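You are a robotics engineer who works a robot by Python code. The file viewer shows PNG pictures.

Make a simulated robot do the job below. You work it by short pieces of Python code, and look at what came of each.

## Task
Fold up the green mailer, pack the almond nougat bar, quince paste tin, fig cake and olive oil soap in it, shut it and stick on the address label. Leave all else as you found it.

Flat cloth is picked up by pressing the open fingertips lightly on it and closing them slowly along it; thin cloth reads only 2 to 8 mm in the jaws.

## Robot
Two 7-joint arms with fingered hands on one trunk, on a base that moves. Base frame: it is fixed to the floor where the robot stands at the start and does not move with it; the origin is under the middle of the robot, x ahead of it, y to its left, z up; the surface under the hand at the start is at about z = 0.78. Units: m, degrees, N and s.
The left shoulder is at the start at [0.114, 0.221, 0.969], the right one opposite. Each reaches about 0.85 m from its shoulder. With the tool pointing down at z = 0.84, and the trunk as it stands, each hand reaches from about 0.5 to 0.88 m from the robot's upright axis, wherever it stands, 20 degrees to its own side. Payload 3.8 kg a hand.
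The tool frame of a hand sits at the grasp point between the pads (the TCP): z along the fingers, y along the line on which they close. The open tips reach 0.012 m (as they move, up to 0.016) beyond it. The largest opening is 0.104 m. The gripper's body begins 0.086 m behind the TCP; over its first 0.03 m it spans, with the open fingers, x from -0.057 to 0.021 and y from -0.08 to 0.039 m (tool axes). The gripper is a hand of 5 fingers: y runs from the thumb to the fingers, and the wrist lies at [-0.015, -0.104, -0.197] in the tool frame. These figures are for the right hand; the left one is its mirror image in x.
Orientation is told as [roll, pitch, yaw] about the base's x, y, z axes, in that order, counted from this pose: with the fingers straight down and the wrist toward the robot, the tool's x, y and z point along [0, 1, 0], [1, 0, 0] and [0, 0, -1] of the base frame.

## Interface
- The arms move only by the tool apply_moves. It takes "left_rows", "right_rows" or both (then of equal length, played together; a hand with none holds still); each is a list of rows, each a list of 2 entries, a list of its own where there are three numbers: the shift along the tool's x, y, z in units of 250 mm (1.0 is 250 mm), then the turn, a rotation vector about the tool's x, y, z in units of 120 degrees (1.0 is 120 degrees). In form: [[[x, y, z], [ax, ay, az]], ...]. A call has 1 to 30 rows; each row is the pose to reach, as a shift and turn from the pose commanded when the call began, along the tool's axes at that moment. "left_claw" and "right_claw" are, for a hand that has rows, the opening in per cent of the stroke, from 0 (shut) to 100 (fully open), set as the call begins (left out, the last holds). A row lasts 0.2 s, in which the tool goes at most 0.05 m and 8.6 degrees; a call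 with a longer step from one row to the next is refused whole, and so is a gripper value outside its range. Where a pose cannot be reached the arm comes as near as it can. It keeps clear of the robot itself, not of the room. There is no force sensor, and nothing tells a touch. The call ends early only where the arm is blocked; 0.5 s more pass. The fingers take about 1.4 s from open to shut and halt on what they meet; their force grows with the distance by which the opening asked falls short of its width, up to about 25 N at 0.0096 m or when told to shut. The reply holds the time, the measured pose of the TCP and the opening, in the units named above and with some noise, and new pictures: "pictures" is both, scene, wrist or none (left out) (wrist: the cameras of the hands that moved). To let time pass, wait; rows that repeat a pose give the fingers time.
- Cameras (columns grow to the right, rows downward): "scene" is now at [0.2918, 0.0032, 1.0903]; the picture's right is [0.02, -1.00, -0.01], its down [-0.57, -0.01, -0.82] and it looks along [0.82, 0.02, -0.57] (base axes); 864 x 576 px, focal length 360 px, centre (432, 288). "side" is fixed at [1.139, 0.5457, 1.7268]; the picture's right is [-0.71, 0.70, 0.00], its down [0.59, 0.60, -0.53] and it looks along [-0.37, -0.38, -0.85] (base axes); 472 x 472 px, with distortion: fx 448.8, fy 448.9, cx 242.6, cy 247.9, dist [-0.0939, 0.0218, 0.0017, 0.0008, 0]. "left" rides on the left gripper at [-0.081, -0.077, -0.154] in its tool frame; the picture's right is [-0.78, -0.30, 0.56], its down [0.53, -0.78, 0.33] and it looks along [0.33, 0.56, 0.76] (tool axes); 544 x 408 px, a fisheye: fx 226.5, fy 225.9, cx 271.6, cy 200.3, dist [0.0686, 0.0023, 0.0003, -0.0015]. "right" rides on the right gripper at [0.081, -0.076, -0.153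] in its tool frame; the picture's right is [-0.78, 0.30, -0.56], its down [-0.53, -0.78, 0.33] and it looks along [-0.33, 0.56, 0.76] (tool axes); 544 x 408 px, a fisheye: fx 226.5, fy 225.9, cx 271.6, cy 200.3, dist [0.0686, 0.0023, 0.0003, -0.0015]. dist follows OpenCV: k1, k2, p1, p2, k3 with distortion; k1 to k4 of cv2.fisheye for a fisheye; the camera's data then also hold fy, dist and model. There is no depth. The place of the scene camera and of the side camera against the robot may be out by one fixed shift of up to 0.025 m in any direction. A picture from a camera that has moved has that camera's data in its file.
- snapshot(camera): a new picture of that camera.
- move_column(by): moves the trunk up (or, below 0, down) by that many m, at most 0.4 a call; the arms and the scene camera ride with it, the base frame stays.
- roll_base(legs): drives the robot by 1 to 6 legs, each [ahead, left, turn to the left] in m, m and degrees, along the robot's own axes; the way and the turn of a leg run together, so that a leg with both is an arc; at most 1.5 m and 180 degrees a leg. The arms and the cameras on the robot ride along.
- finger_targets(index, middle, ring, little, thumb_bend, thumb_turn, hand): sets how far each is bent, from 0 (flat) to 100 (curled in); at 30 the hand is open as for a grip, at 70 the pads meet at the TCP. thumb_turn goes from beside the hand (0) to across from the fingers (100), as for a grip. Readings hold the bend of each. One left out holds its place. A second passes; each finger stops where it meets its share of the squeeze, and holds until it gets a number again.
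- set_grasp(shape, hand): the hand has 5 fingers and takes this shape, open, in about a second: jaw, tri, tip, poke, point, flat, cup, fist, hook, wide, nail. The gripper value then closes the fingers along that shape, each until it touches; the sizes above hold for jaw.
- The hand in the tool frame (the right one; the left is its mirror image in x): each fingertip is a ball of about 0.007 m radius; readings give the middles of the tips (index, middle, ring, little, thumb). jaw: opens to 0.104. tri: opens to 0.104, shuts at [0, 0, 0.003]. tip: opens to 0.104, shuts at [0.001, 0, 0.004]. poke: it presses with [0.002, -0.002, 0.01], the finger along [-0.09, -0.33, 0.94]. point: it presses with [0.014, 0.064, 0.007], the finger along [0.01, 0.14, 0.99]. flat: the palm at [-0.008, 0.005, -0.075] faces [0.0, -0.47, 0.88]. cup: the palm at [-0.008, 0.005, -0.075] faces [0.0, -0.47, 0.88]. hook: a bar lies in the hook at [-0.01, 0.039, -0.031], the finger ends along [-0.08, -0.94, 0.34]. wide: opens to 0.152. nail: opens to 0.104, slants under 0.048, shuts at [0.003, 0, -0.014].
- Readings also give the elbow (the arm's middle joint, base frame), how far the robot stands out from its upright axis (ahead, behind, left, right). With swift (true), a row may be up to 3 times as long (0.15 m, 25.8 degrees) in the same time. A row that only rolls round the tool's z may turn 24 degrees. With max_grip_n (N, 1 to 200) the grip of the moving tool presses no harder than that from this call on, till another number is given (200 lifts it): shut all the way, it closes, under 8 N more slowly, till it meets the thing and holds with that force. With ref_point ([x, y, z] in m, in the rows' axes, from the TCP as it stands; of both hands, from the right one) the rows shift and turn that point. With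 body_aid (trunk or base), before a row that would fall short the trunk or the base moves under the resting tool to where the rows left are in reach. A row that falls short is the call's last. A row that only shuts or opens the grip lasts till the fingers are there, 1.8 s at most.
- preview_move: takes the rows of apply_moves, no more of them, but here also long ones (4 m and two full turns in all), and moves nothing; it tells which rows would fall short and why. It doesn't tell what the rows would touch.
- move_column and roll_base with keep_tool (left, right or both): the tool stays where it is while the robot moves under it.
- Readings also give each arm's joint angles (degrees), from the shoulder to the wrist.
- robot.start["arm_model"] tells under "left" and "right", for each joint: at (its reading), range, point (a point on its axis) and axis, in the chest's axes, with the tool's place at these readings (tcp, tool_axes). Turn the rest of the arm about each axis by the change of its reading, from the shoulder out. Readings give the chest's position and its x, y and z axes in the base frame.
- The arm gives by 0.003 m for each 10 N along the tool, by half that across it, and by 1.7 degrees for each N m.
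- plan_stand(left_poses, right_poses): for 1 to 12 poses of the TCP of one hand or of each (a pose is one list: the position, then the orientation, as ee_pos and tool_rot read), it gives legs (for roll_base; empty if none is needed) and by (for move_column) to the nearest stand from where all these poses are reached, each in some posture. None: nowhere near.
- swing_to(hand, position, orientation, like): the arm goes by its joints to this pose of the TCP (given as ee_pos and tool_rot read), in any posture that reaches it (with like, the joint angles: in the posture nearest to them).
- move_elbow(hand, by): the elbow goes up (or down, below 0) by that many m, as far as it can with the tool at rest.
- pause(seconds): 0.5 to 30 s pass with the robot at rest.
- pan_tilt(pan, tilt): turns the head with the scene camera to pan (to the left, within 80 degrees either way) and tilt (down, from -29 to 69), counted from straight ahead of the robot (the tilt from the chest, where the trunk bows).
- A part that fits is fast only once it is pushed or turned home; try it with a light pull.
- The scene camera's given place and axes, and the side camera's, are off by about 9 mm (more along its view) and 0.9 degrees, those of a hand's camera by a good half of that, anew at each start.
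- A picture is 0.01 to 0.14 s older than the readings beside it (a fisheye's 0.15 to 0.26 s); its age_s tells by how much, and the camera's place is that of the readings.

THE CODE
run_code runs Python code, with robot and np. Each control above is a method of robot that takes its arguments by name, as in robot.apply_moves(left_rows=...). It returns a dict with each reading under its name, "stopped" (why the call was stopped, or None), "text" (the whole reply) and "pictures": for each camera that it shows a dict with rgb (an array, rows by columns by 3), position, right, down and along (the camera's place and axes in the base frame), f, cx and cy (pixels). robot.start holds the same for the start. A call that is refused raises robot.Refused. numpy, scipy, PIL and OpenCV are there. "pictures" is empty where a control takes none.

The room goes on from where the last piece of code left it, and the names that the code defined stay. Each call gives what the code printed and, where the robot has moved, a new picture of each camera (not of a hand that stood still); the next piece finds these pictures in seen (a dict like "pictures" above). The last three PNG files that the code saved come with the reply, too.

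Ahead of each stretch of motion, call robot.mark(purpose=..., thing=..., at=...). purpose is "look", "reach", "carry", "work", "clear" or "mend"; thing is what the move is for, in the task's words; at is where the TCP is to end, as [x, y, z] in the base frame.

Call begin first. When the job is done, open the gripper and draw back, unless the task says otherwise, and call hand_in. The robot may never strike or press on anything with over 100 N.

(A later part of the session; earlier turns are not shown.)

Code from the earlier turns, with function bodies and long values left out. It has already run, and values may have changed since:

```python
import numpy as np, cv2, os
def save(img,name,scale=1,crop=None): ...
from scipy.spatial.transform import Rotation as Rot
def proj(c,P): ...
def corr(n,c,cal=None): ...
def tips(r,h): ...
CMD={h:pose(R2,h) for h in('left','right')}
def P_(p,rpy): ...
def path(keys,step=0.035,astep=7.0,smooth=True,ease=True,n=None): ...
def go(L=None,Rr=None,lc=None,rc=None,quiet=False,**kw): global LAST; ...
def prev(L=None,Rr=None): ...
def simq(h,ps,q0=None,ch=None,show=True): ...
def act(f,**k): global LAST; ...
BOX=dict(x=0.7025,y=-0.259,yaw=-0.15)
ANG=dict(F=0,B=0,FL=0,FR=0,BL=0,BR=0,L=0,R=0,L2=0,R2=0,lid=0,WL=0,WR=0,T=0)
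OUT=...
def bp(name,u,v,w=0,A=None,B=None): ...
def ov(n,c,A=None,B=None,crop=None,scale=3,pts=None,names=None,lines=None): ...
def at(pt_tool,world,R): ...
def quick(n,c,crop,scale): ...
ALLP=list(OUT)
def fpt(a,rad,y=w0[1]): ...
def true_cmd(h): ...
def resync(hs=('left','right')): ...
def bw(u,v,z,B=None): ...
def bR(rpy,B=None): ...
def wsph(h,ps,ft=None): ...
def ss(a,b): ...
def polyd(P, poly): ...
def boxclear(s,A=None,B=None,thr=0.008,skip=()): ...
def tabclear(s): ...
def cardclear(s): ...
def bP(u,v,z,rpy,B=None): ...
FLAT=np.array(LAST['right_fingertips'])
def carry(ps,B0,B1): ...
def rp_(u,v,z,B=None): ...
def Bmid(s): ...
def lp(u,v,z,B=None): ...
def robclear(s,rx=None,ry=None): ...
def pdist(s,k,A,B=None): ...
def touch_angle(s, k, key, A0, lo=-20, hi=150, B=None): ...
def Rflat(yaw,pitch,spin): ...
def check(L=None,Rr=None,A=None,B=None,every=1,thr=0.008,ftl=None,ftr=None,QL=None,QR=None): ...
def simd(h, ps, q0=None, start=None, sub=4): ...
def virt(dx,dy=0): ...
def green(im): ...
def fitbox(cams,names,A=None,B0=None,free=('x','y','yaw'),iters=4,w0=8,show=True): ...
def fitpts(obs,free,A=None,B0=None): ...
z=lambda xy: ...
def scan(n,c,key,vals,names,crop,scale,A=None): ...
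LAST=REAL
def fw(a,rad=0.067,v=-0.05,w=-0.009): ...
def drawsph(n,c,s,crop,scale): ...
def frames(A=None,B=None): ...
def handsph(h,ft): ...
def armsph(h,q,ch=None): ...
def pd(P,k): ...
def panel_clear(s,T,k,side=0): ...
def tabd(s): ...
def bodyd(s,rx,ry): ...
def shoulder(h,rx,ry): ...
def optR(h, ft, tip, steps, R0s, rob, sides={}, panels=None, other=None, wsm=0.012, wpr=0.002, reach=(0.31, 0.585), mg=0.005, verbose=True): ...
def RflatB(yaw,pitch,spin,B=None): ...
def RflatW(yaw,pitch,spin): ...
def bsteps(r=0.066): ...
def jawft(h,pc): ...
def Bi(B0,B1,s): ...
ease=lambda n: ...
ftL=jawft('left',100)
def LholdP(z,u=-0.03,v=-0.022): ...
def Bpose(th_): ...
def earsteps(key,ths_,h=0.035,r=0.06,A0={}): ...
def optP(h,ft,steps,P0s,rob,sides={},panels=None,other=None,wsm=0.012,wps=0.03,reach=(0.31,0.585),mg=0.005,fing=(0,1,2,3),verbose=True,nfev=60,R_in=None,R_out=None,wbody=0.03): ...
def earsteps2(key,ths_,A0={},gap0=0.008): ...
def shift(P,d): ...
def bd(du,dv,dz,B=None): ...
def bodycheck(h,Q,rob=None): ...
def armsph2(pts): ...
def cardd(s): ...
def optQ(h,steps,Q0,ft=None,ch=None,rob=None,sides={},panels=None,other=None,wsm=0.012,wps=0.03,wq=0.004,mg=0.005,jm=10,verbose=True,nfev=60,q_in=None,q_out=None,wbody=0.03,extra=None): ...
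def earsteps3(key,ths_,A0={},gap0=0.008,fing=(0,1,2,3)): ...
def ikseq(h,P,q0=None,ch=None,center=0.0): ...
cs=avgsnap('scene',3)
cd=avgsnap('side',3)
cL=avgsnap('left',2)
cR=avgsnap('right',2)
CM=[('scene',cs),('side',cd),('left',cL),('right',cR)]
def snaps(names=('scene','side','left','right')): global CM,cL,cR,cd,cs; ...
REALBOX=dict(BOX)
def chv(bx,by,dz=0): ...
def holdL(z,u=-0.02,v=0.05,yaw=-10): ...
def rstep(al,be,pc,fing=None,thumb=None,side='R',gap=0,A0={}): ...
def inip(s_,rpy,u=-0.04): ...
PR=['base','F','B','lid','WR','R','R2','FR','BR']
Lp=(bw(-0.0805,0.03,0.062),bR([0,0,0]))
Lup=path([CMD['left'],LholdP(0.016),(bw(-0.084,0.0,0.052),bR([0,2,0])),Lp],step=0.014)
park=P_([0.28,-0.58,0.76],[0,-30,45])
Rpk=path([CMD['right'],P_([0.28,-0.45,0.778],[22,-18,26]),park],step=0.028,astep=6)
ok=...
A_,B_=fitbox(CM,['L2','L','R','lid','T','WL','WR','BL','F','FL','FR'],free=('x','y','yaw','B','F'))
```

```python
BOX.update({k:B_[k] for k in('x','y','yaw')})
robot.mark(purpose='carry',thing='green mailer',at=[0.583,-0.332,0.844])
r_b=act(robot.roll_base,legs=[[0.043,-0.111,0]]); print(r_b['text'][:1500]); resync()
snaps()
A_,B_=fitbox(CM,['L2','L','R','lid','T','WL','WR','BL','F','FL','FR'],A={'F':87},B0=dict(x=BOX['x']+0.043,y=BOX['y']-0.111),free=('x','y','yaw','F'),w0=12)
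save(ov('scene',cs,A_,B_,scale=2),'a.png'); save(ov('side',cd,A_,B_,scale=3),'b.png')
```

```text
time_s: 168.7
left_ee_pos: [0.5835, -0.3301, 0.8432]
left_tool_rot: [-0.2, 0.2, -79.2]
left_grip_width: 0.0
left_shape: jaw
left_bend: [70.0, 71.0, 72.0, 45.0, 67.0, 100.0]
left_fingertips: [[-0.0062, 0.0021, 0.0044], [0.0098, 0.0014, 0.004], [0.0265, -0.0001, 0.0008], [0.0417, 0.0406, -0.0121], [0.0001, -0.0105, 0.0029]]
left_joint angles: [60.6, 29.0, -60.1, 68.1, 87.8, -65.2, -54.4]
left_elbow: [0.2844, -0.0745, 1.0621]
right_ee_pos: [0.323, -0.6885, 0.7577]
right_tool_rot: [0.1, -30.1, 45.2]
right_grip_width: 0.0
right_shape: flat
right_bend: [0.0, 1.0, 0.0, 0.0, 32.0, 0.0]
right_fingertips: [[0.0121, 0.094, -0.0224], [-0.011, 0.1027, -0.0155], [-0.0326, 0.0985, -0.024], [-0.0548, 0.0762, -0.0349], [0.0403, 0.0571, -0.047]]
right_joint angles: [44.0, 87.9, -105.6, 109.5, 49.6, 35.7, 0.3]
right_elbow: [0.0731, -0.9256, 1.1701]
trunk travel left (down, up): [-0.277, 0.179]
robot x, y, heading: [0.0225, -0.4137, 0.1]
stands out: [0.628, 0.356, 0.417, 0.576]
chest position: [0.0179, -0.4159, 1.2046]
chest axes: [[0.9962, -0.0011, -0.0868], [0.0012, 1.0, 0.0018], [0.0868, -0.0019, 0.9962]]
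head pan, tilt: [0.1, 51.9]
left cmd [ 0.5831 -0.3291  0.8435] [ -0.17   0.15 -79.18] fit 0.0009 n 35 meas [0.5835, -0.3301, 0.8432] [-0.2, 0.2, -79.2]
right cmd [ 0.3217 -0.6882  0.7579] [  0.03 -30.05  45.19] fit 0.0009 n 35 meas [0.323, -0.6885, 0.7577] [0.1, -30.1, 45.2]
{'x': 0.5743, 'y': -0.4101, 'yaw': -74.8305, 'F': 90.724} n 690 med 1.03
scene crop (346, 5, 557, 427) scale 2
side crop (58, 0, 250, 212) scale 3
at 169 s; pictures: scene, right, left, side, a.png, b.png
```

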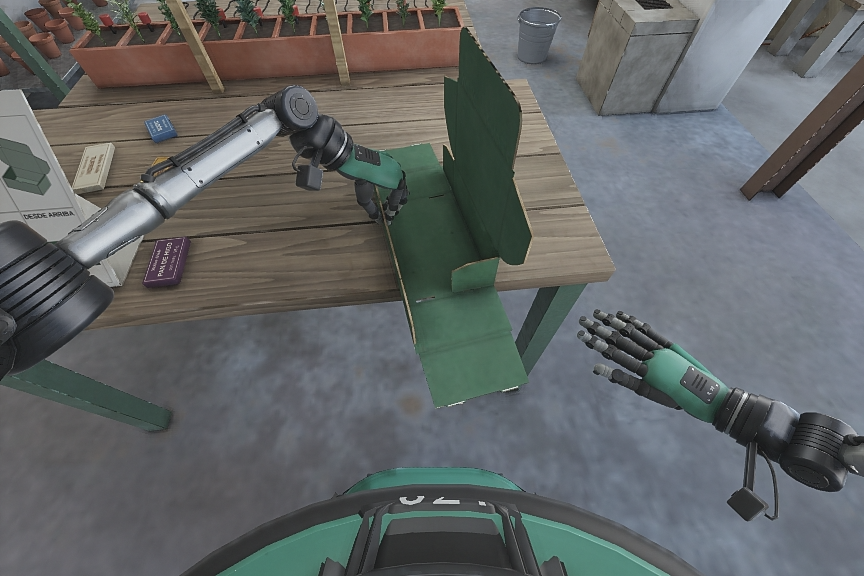

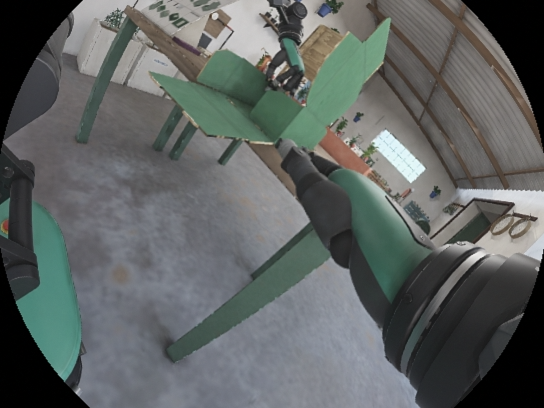

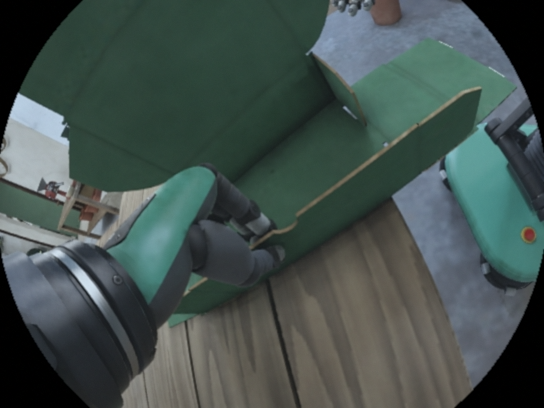

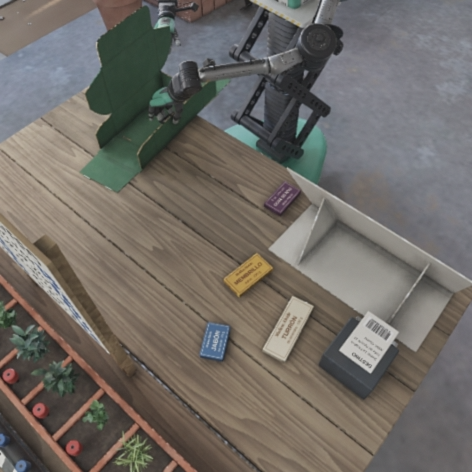

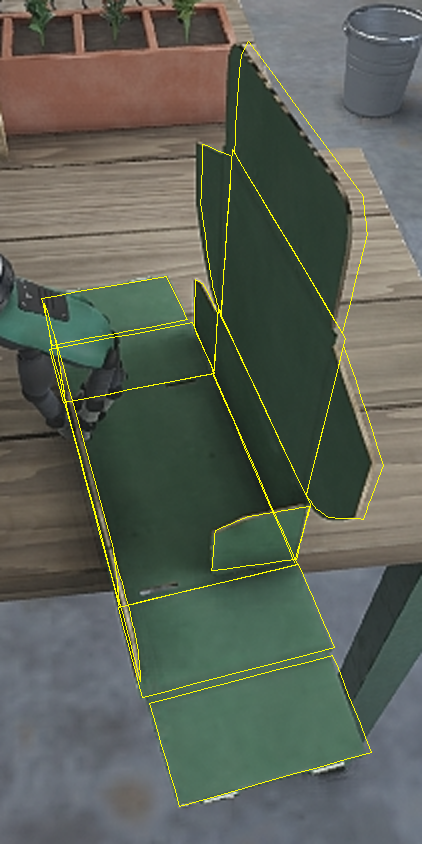

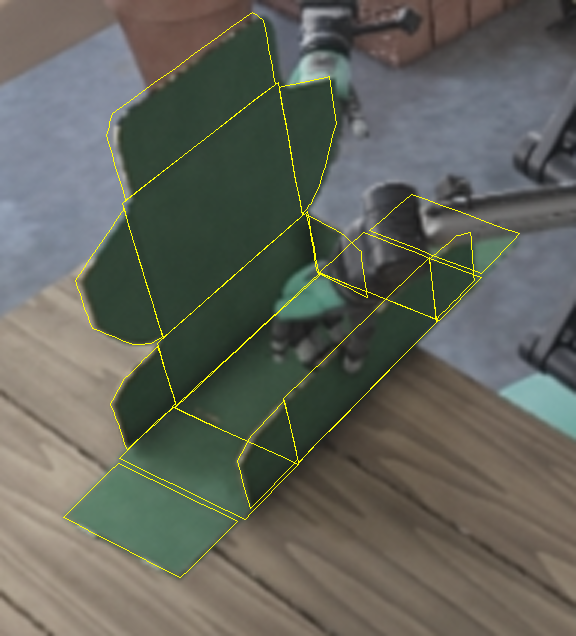

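```python
BOX.update({k:B_[k] for k in('x','y','yaw')}); ROB=tuple(LAST['robot x, y, heading'][:2])
Bs=dict(BOX); Lp=CMD['left']; BV=dict(x=0.5175,y=-0.418,yaw=5.2)
SS=np.array([0.02,0.07,0.14,0.22,0.30,0.38,0.46,0.54,0.61,0.66,0.69])
Lt=[carry(Lp,Bs,Bi(Bs,BV,s_)) for s_ in SS]
check(Lt,None,B=lambda i:Bi(Bs,BV,SS[i]),thr=0.004,every=3)
robot.mark(purpose='carry',thing='green mailer',at=[float(x) for x in carry(Lp,Bs,BV)[0]])
ok=go(Lt,None); snaps()
def boxsearch(cams,names,B0,A=None,dy=(-24,-18,-12,-6,0,6,12,18,24),piv=None):
    # try several yaws about a pivot (world xy), keep the best edge fit
    best=None
    for d in dy:
        Rz=Rot.from_euler('z',d,degrees=True).as_matrix()[:2,:2]; c=np.array([B0['x'],B0['y']]); pv=c if piv is None else np.array(piv[:2]); c2=pv+Rz@(c-pv)
        Bq=dict(x=c2[0],y=c2[1],yaw=B0['yaw']+d); sc=0
        for n,cc in cams:
            G=green(cc['rgb'])>0.05; M=np.zeros(G.shape,np.uint8); T=frames(A,Bq); cq=corr(n,cc)
            for k in names:
                P=np.array([(T[k]@np.array([u,v,0,1]))[:3] for u,v in OUT[k]]); cv2.fillPoly(M,[proj(cq,P).round().astype(np.int32)],1)
            sc+=(G&(M>0)).sum()/max(1,(M>0).sum())
        if best is None or sc>best[0]: best=(sc,Bq)
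    print('search',best); return best[1]
Bg=boxsearch(CM[:2],ALLP,Bi(Bs,BV,SS[-1]),piv=CMD['left'][0],dy=range(-27,28,3))
A_,B_=fitbox(CM[:3],['L2','L','R','lid','T','WL','WR','BL','F','FL','FR'],B0=Bg,free=('x','y','yaw','F','B'),w0=10)
save(ov('scene',cs,A_,B_,scale=2),'a.png'); save(ov('side',cd,A_,B_,scale=3),'b.png')
```

```text
left worst 0.0000 0.0 min [ 45.  30. -64.  71.  29. -67. -52.] max [ 60.  44. -60. 116.  87. -53.  44.] end [ 45.  41. -64. 116.  29. -67.  44.]
right worst 0.0000 0.0 min [  44.   88. -106.  110.   50.   36.   -0.] max [  44.   88. -106.  110.   50.   36.   -0.] end [  44.   88. -106.  110.   50.   36.   -0.]
0 L['F:idx+ -3']
3 L['F:idx+ -3']
6 L['F:idx+ -3']
9 L['F:idx+ -3']
10 L['F:idx+ -3']
NOTE ["left joints allow a turn about the tool's z of: [200.0, -70.0]"]
left [ 0.4728 -0.3624  0.8427] [-0.1, 0.1, -24.0] err mm [-0.7 -0.3 -0.8] 0.1deg w 0.0 jaw q [ 44.  41. -63. 115.  28. -68.  43.]
right [ 0.3229 -0.6872  0.7579] [-0.1, -30.0, 45.3] err mm [ 1.2  1.  -0. ] 0.1deg w 0.0 flat q [  44.   88. -106.  110.   50.   36.    0.]
t 171.3 stopped None
search (np.float64(1.6660882695291561), {'x': np.float64(0.5322230355550415), 'y': np.float64(-0.4187103737722046), 'yaw': np.float64(-22.609452375607077)})
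{'x': 0.5346, 'y': -0.4151, 'yaw': -20.6146, 'F': 89.559, 'B': 91.2091} n 542 med 0.88
scene crop (254, 25, 625, 367) scale 2
side crop (98, 0, 245, 205) scale 3
at 171 s; pictures: scene, left, side, a.png, b.png
```

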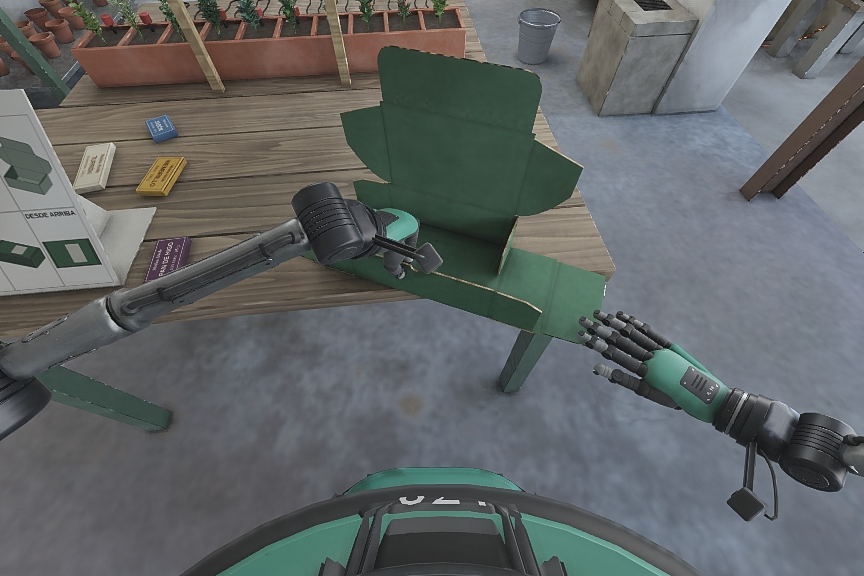

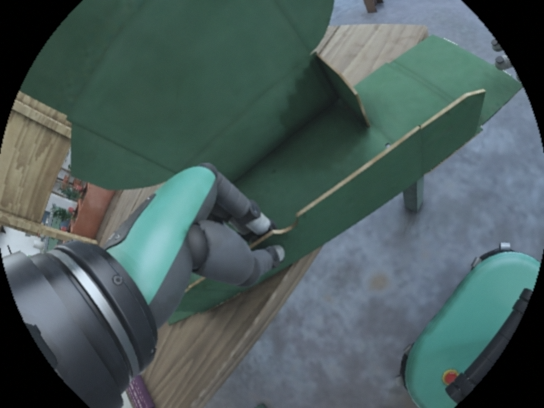

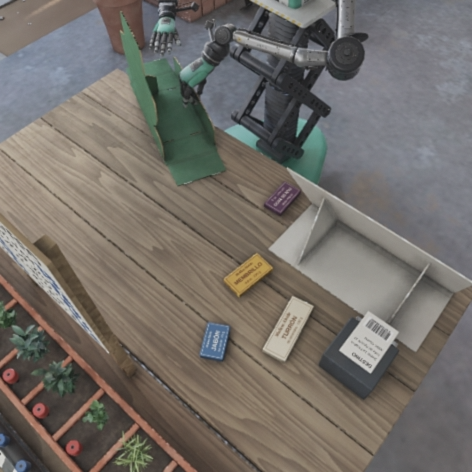

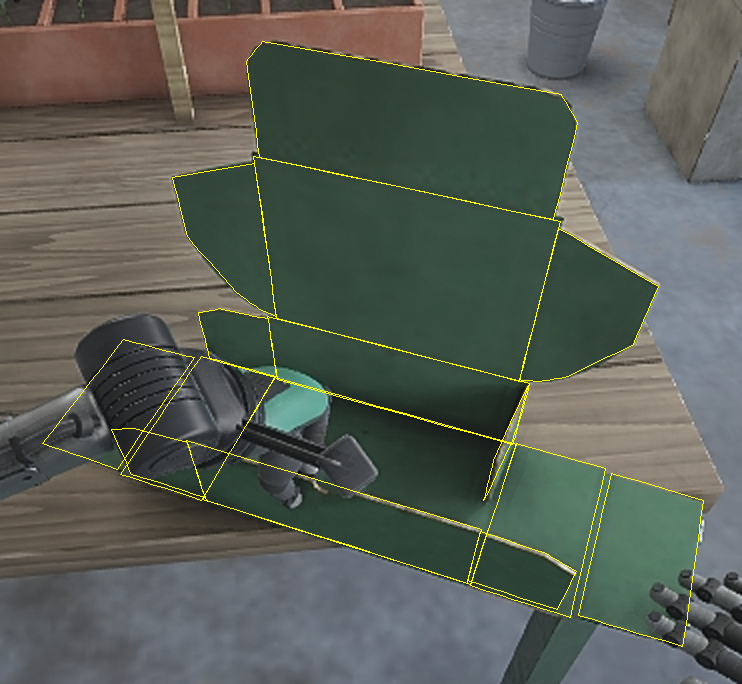

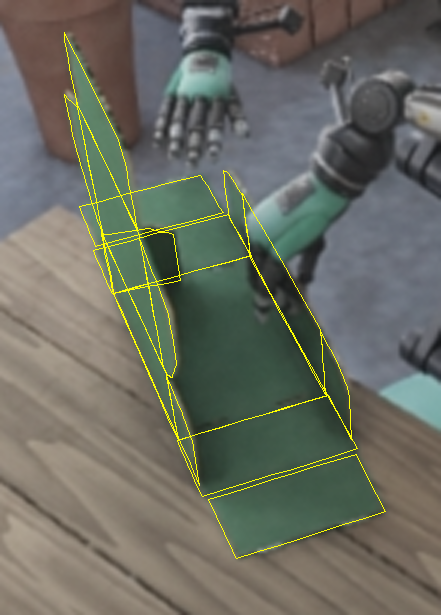

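```python
BOX.update({k:B_[k] for k in('x','y','yaw')}); Bs=dict(BOX); Lp=CMD['left']
SS=np.array([0.1,0.3,0.54,0.76,0.93,1.0]); Lt=[carry(Lp,Bs,Bi(Bs,BV,s_)) for s_ in SS]
ok=go(Lt,None); snaps()
A_,B_=fitbox(CM,['L2','L','R','R2','lid','T','WL','WR','BL','F','FL','FR'],B0=BV,free=('x','y','yaw','F','B'),w0=10)
save(ov('scene',cs,A_,B_,scale=2.5),'a.png'); save(ov('side',cd,A_,B_,scale=3),'b.png'); save(ov('left',cL,A_,B_,scale=2),'c.png')
```

```text
NOTE ["left joints allow a turn about the tool's z of: [240.0, -50.0]"]
left [ 0.4398 -0.3955  0.8431] [-0.5, 0.0, 1.7] err mm [ 0.4  1.4 -0.4] 0.4deg w 0.0 jaw q [ 39.  28. -65. 118.   8. -91.  70.]
right [ 0.3229 -0.6873  0.7579] [-0.1, -30.0, 45.3] err mm [ 1.2  0.9 -0. ] 0.1deg w 0.0 flat q [  44.   88. -106.  110.   50.   36.    0.]
t 173.0 stopped None
{'x': 0.5165, 'y': -0.4174, 'yaw': 5.3122, 'F': 89.098, 'B': 91.6386} n 775 med 0.62
scene crop (243, 40, 630, 338) scale 2.5
side crop (77, 0, 279, 188) scale 3
left crop (0, 0, 541, 346) scale 2
at 173 s; pictures: scene, left, side, a.png, b.png, c.png
```

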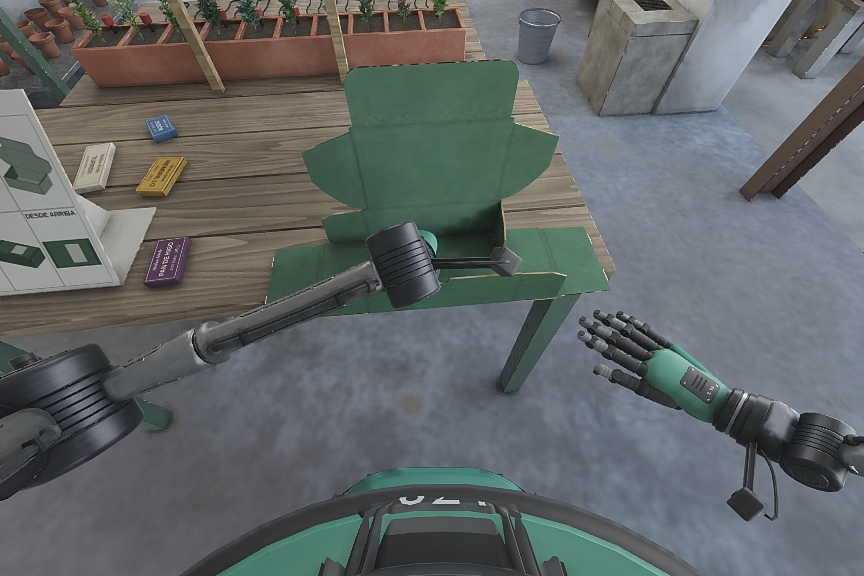

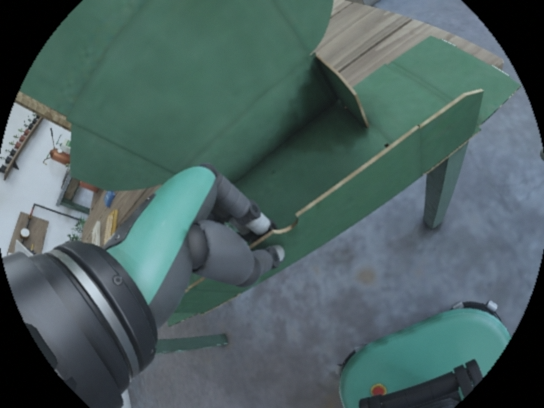

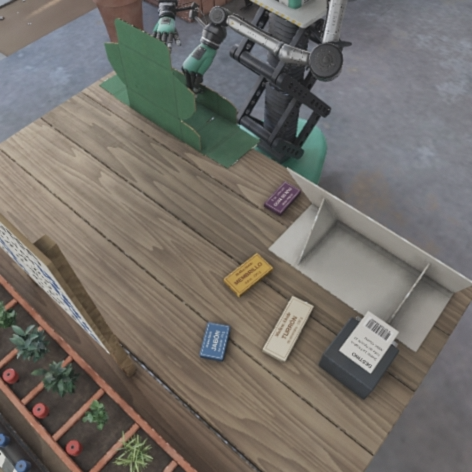

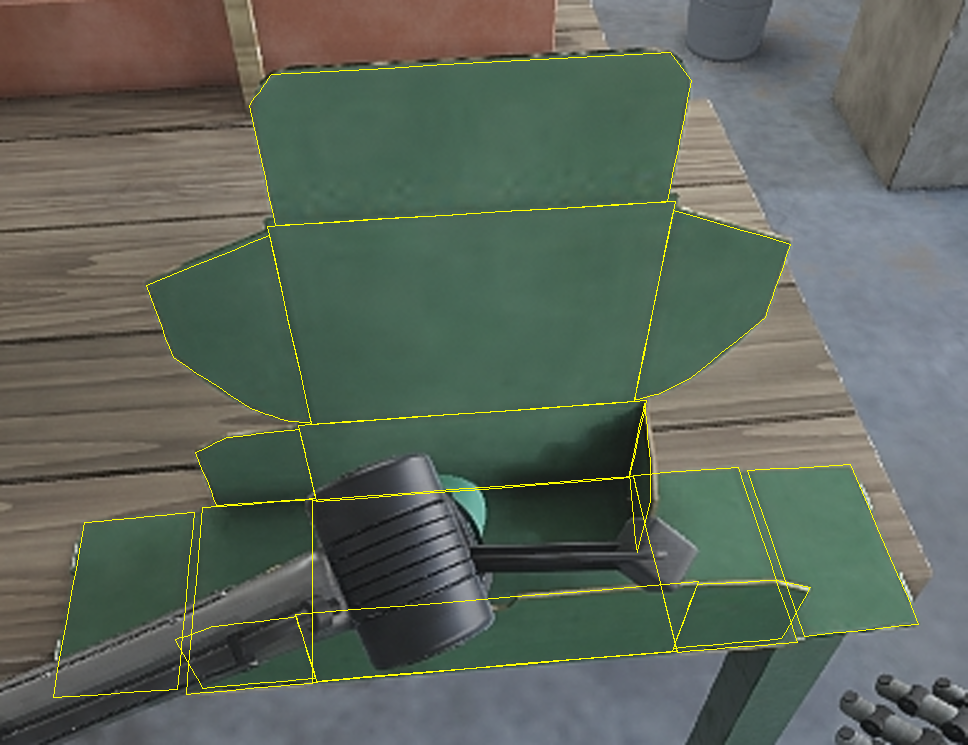

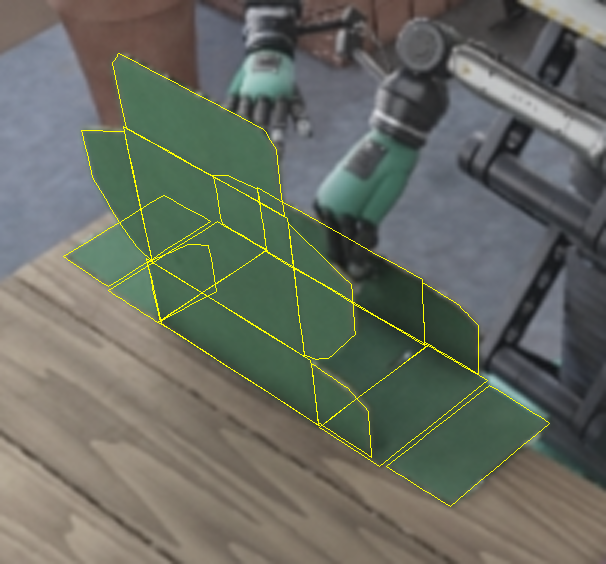

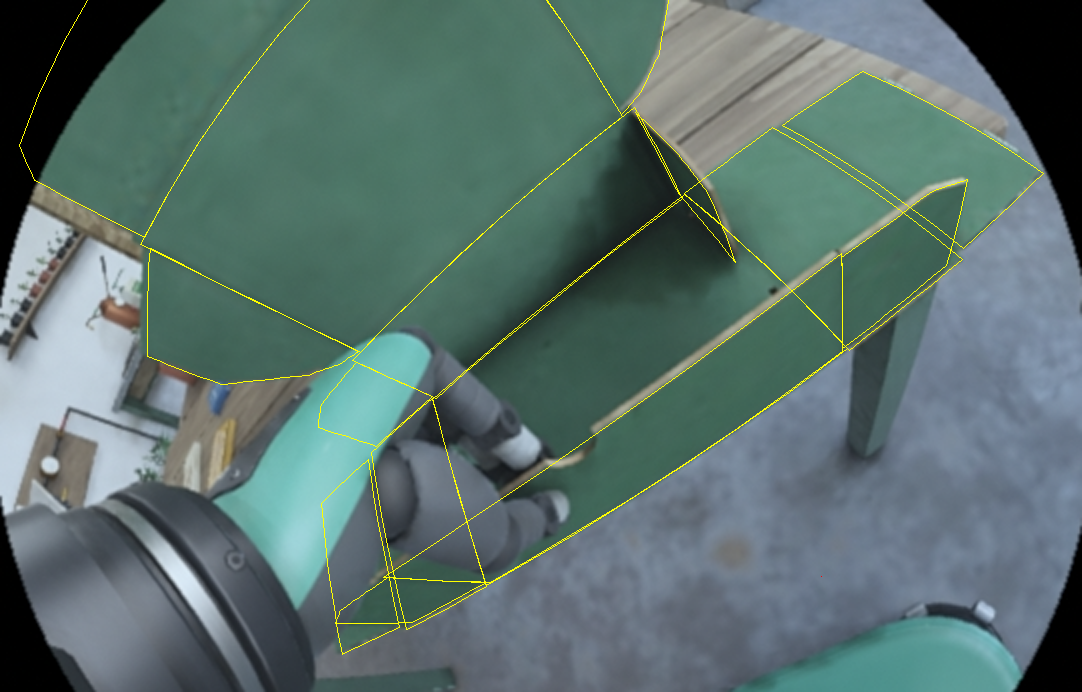

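```python
BOX.update({k:B_[k] for k in('x','y','yaw')}); ANG.update(B=91.5,F=90)
A2,_=fitpts([('scene',cs,'BR',0.1425,-0.195,(243+656/2.5,40+497/2.5)),('left',cL,'BR',0.083,-0.195,(735/2,252/2))],('BR',))
ANG['BR']=A2['BR']
HL=holdL(0.007); qHL=ikseq('left',[HL])[0]; othL=np.vstack([wsph('left',HL,ftL),armsph('left',qHL)])
kw=dict(panels=PR,other=othL,nfev=50); qR=np.array(LAST['right_joint angles'])
thF=[0,30,60,90,110,128]; stE=[]
for i_,t_ in enumerate(thF):
    r0=0.045 if t_<50 else 0.053
    stE.append(dict(A={'FR':t_,'F':[93,94,92,90,87,85][i_]},con=[dict(panel='FR',reg=(-0.079-0.022,-0.079-0.034,-0.1205-r0,-0.1205-0.064),fing=(0,1,2,3))]))
ini=[at(FLAT[1],bp('FR',-0.079-0.03,-0.178,-0.0085,s_['A']),bR([0,p_,y_])) for s_,p_,y_ in zip(stE,[-26,-22,-18,-14,-12,-10],[45,52,62,72,82,90])]
Qi2=ikseq('right',ini); print(np.round(Qi2))
pE,qE=optQ('right',stE,Qi2,ft=FLAT,sides={'FR':-1,'R':1,'R2':1,'base':1},q_in=qR,**kw)
```

```text
{'BR': 93.6526} res [-0.3  1.1  2.5  2.9]
[[  52.   80. -103.  104.   36.   25.   17.]
 [  66.   75. -111.   97.   11.   25.   44.]
 [  78.   67. -119.   88.   -5.   32.   60.]
 [  85.   58. -124.   82.  -13.   39.   68.]
 [  87.   51. -125.   75.  -16.   47.   68.]
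 [  88.   46. -125.   71.  -19.   52.   68.]]
   0 [ 0.39  -0.673  0.743] [ -5. -24.  56.] q [  54.   79. -104.  102.   31.   24.   18.] mid [-0.101 -0.181] {}
   1 [ 0.419 -0.664  0.75 ] [ -3. -22.  62.] q [  66.   74. -111.   96.   10.   26.   41.] mid [-0.105 -0.168] {}
   2 [ 0.452 -0.66   0.76 ] [ -2. -18.  70.] q [  78.   67. -119.   89.   -5.   32.   58.] mid [-0.109 -0.173] {}
   3 [ 0.473 -0.642  0.77 ] [ -1. -15.  79.] q [  84.   59. -123.   82.  -13.   39.   66.] mid [-0.112 -0.173] {}
   4 [ 0.486 -0.629  0.776] [ -1. -12.  89.] q [  87.   51. -125.   76.  -17.   47.   67.] mid [-0.111 -0.174] {}
   5 [ 0.495 -0.617  0.783] [ -1. -10.  98.] q [  88.   45. -125.   70.  -19.   55.   66.] mid [-0.113 -0.173] {'FR': 2.5, 'e2': -1.8}
  cost 23.6 turn 46
at 173 s; pictures: none, as the robot has not moved
```

```python
Lin=[CMD['left']]*2+path([CMD['left'],holdL(0.035,u=-0.022,v=0.047,yaw=-7),holdL(0.014)],step=0.012,astep=4)+[holdL(0.005),holdL(0.0),holdL(-0.003)]
pre_=shift(pE[0],bd(-0.018,0,0.001)); Rin=path([CMD['right'],pre_],n=8); Rin=[CMD['right']]*(len(Lin)-len(Rin))+Rin
print(len(Lin)); check(Lin,Rin,ftl=ftL,ftr=FLAT,thr=0.006,every=2)
robot.mark(purpose='reach',thing='green mailer (right front ear)',at=[float(x) for x in Rin[-1][0]])
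ok=go(Lin,Rin,lc=100); snaps()
A_,B_=fitbox(CM,['L2','L','R','R2','lid','T','WL','WR','BL','F','FL','FR'],free=('x','y','yaw','F','B'))
save(ov('scene',cs,A_,B_,scale=2.5),'a.png'); save(ov('right',cR,A_,B_,scale=2),'b.png'); save(ov('left',cL,A_,B_,scale=2),'c.png'); print(tips(LAST,'left'))
```

```text
10
left worst 0.0002 0.0 min [ 36.  27. -66. 113.   8. -92.  63.] max [ 39.  33. -64. 117.  14. -80.  70.] end [ 36.  32. -66. 113.  13. -80.  63.]
right worst 0.0000 0.0 min [  44.   81. -106.  104.   33.   25.    1.] max [  51.   88. -104.  109.   49.   36.   14.] end [  51.   81. -104.  104.   33.   25.   14.]
6 L['base:mid+ 6']
8 L['base:mid- -8', 'F:thumb- 4'] | L tab -5 mid
9 L['base:idx- -7', 'F:palm+ 2'] | L tab -8 mid
NOTE ["left joints allow a turn about the tool's z of: [220.0, -70.0]", "right joints allow a turn about the tool's z of: [90.0, -230.0]"]
left [ 0.4327 -0.3741  0.7949] [0.1, 2.8, -4.4] err mm [-0.4  1.1  6.7] 2.2deg w 0.1009 jaw q [ 36.  33. -66. 115.  11. -81.  65.]
right [ 0.3702 -0.676   0.7457] [-5.2, -24.1, 55.8] err mm [-1.7 -0.9  1.4] 0.2deg w 0.0 flat q [  51.   82. -103.  104.   33.   25.   14.]
t 177.3 stopped None
{'x': 0.5155, 'y': -0.417, 'yaw': 5.1563, 'F': 91.0754, 'B': 91.4008} n 735 med 0.61
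scene crop (243, 41, 629, 338) scale 2.5
right crop (185, 0, 463, 274) scale 2
left crop (0, 0, 526, 357) scale 2
[[ 0.4885 -0.3839  0.7896]
 [ 0.4917 -0.3678  0.7898]
 [ 0.4943 -0.3506  0.7923]
 [ 0.4902 -0.3352  0.809 ]
 [ 0.374  -0.3697  0.7956]]
at 177 s; pictures: scene, right, left, side, a.png, b.png, c.png
```

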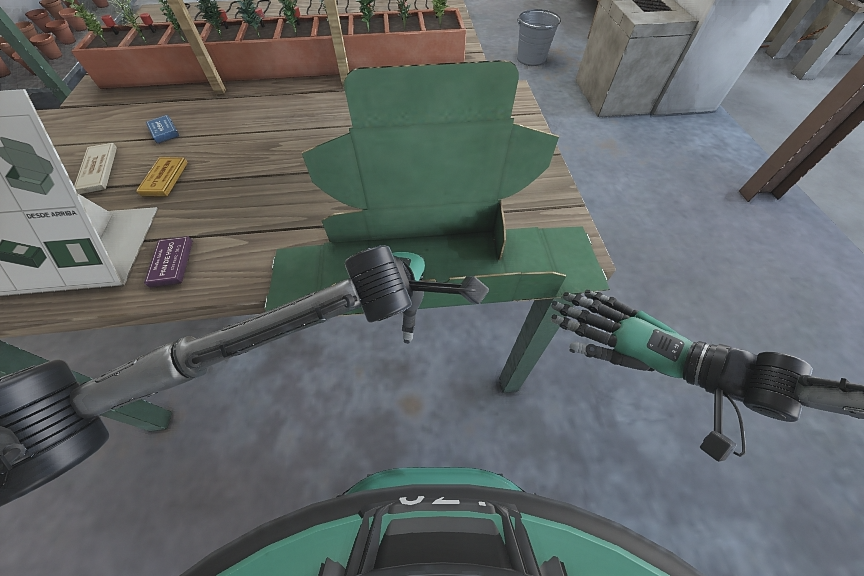

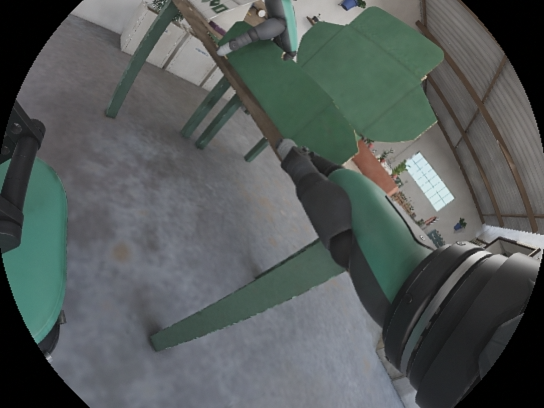

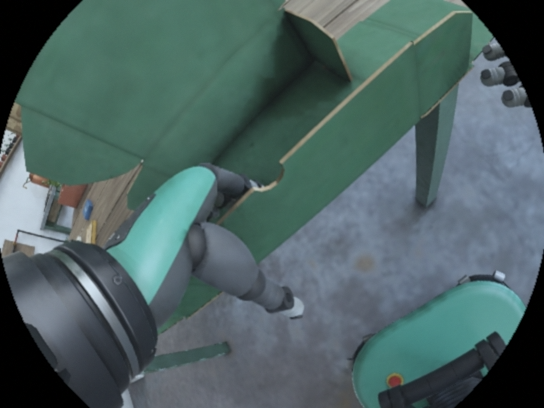

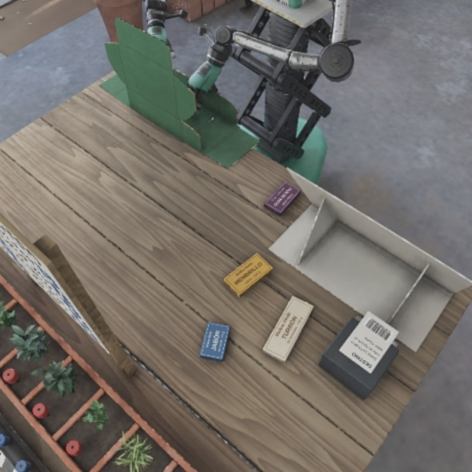

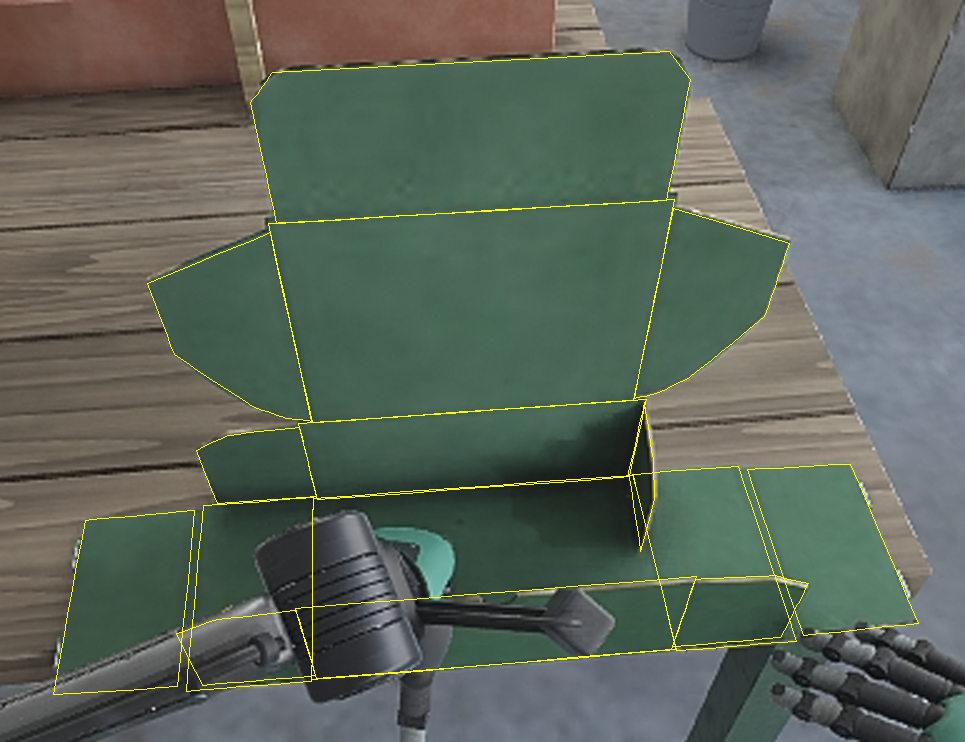

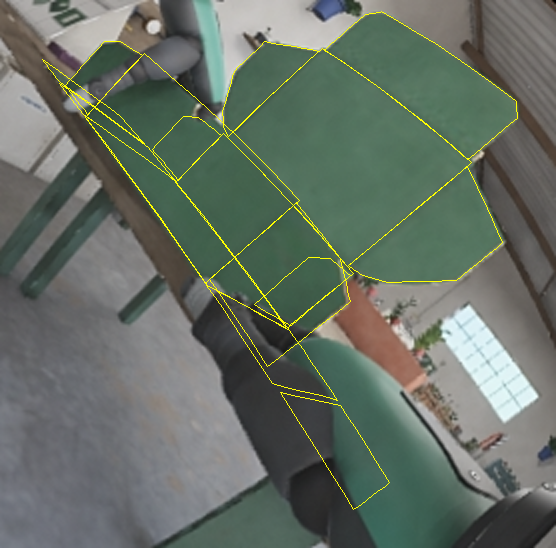

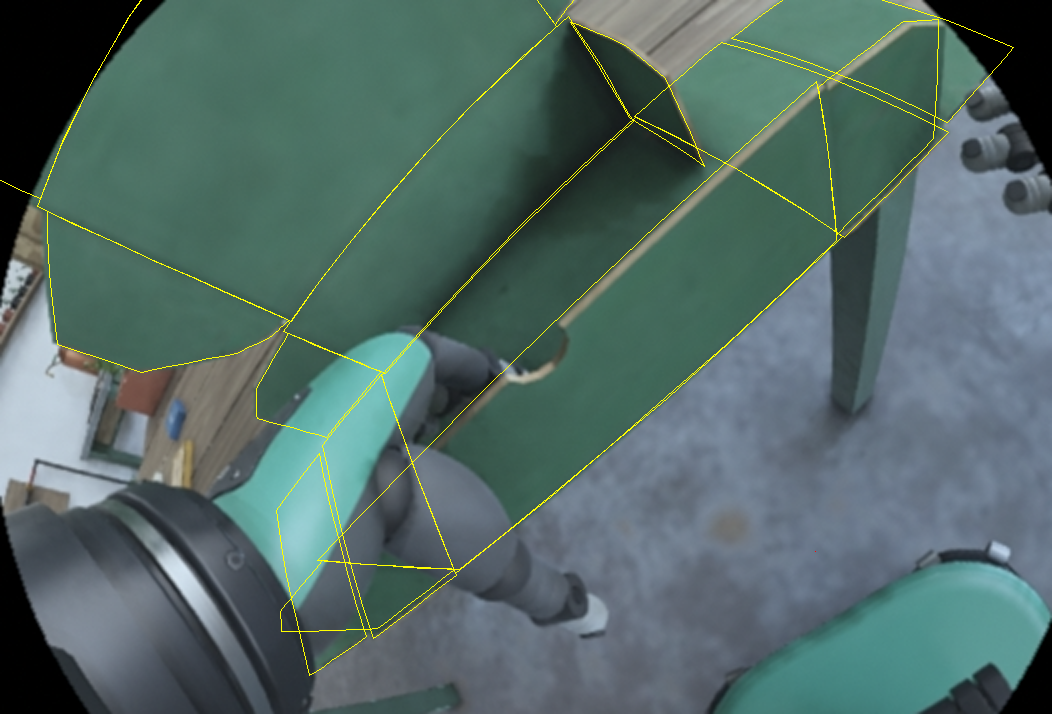

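```python
Bold=dict(BOX); BOX.update({k:B_[k] for k in('x','y','yaw')})
pE2=[carry(p_,Bold,BOX) for p_ in pE]
Rf=path([CMD['right']]+pE2,step=0.015,astep=5); print(len(Rf))
robot.mark(purpose='work',thing='green mailer (right front ear)',at=[float(x) for x in Rf[-1][0]])
ok=go([shift(CMD['left'],[0,0,-0.0025])],Rf); snaps()
A_,B_=fitbox(CM,['L2','L','R2','lid','T','WL','WR','BL','F','FL'],A={'F':87,'FR':128},free=('x','y','yaw','F'))
save(ov('scene',cs,A_,B_,scale=4,crop=(400,180,640,340)),'a.png'); save(ov('right',cR,A_,B_,scale=2),'b.png'); save(ov('left',cL,A_,B_,scale=3,crop=(220,0,544,220)),'c.png')
```

```text
14
NOTE ["left joints allow a turn about the tool's z of: [220.0, -70.0]", "right joints allow a turn about the tool's z of: [230.0, -310.0]"]
left [ 0.4361 -0.3755  0.7958] [0.2, 2.2, -4.5] err mm [ 3.  -0.3 10.1] 2.8deg w 0.1031 jaw q [ 36.  33. -66. 114.  10. -80.  65.]
right [ 0.4938 -0.6157  0.7836] [-0.7, -10.0, 97.6] err mm [0.9 1.  0.6] 0.2deg w 0.0962 flat q [  88.   45. -125.   70.  -20.   54.   67.]
t 180.8 stopped None
{'x': 0.525, 'y': -0.4172, 'yaw': 6.4455, 'F': 73.0813} n 608 med 0.63
scene crop (400, 180, 640, 340) scale 4
right crop (190, 34, 544, 403) scale 2
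left crop (220, 0, 544, 220) scale 3
at 181 s; pictures: scene, right, side, a.png, b.png, c.png
```

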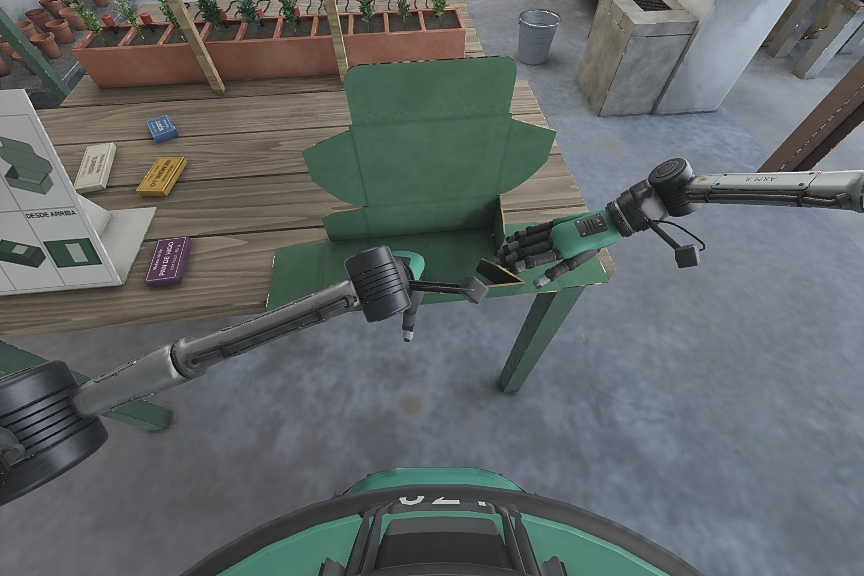

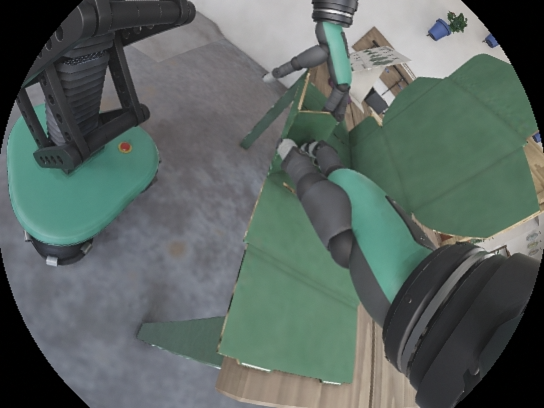

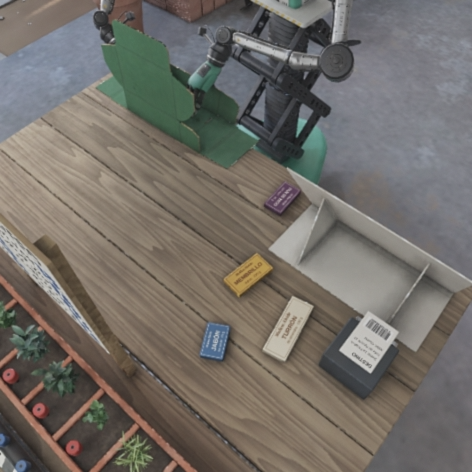

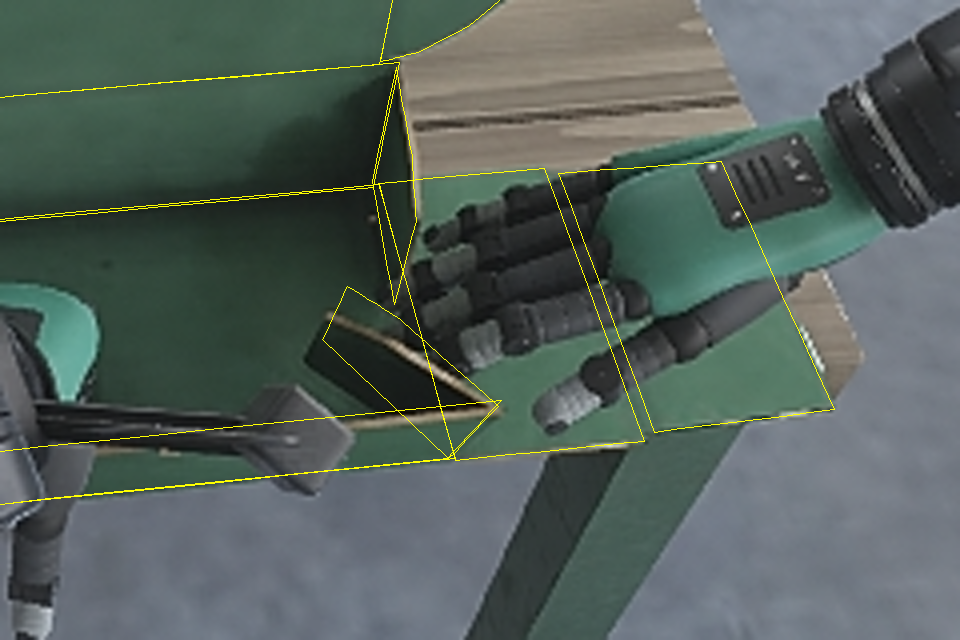

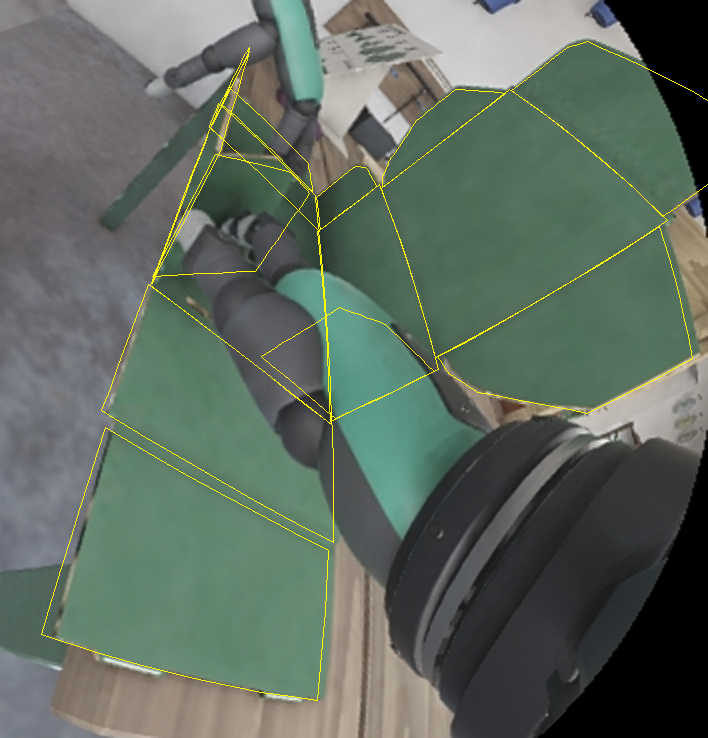

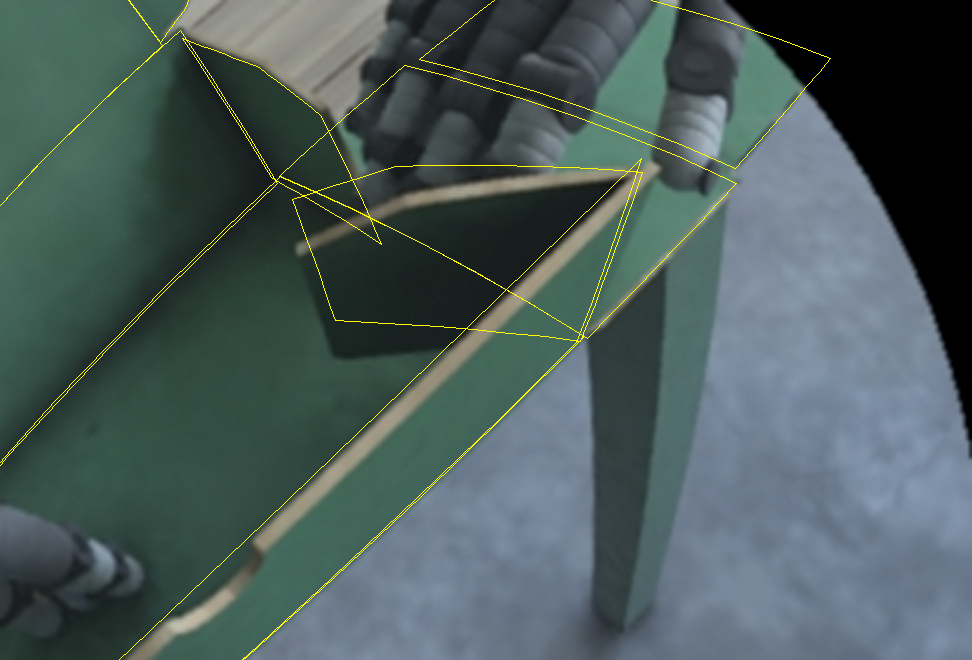

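```python
BOX.update({k:B_[k] for k in('x','y','yaw')})
Rb=path([CMD['right'],shift(pE2[4],bd(0.002,-0.008,0.001)),shift(pE2[3],bd(0.0,-0.035,0.003))],step=0.018)
robot.mark(purpose='clear',thing='green mailer (right front ear)',at=[float(x) for x in Rb[-1][0]])
ok=go(None,Rb); snaps()
A_,B_=fitbox(CM,['L2','L','R2','lid','T','WL','WR','BL','F','FL'],A={'F':87,'FR':95},free=('x','y','yaw','F','B'))
save(ov('scene',cs,A_,B_,scale=4,crop=(400,180,640,340)),'a.png'); save(ov('right',cR,A_,B_,scale=2),'b.png'); save(ov('left',cL,A_,B_,scale=3,crop=(220,0,544,220)),'c.png')
```

```text
NOTE ["right joints allow a turn about the tool's z of: [210.0, -260.0]"]
left [ 0.438  -0.3748  0.7959] [0.1, 2.2, -4.7] err mm [ 4.9  0.4 10.2] 2.8deg w 0.1031 jaw q [ 36.  33. -66. 114.  11. -80.  64.]
right [ 0.4781 -0.6758  0.7732] [-1.2, -14.5, 78.8] err mm [2.5 0.5 0.3] 0.2deg w 0.0002 flat q [  84.   60. -122.   78.  -13.   44.   65.]
t 183.0 stopped None
{'x': 0.5255, 'y': -0.4173, 'yaw': 6.414, 'F': 81.785, 'B': 91.7305} n 675 med 0.61
scene crop (400, 180, 640, 340) scale 4
right crop (234, 0, 516, 313) scale 2
left crop (220, 0, 544, 220) scale 3
at 183 s; pictures: scene, right, side, a.png, b.png, c.png
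```

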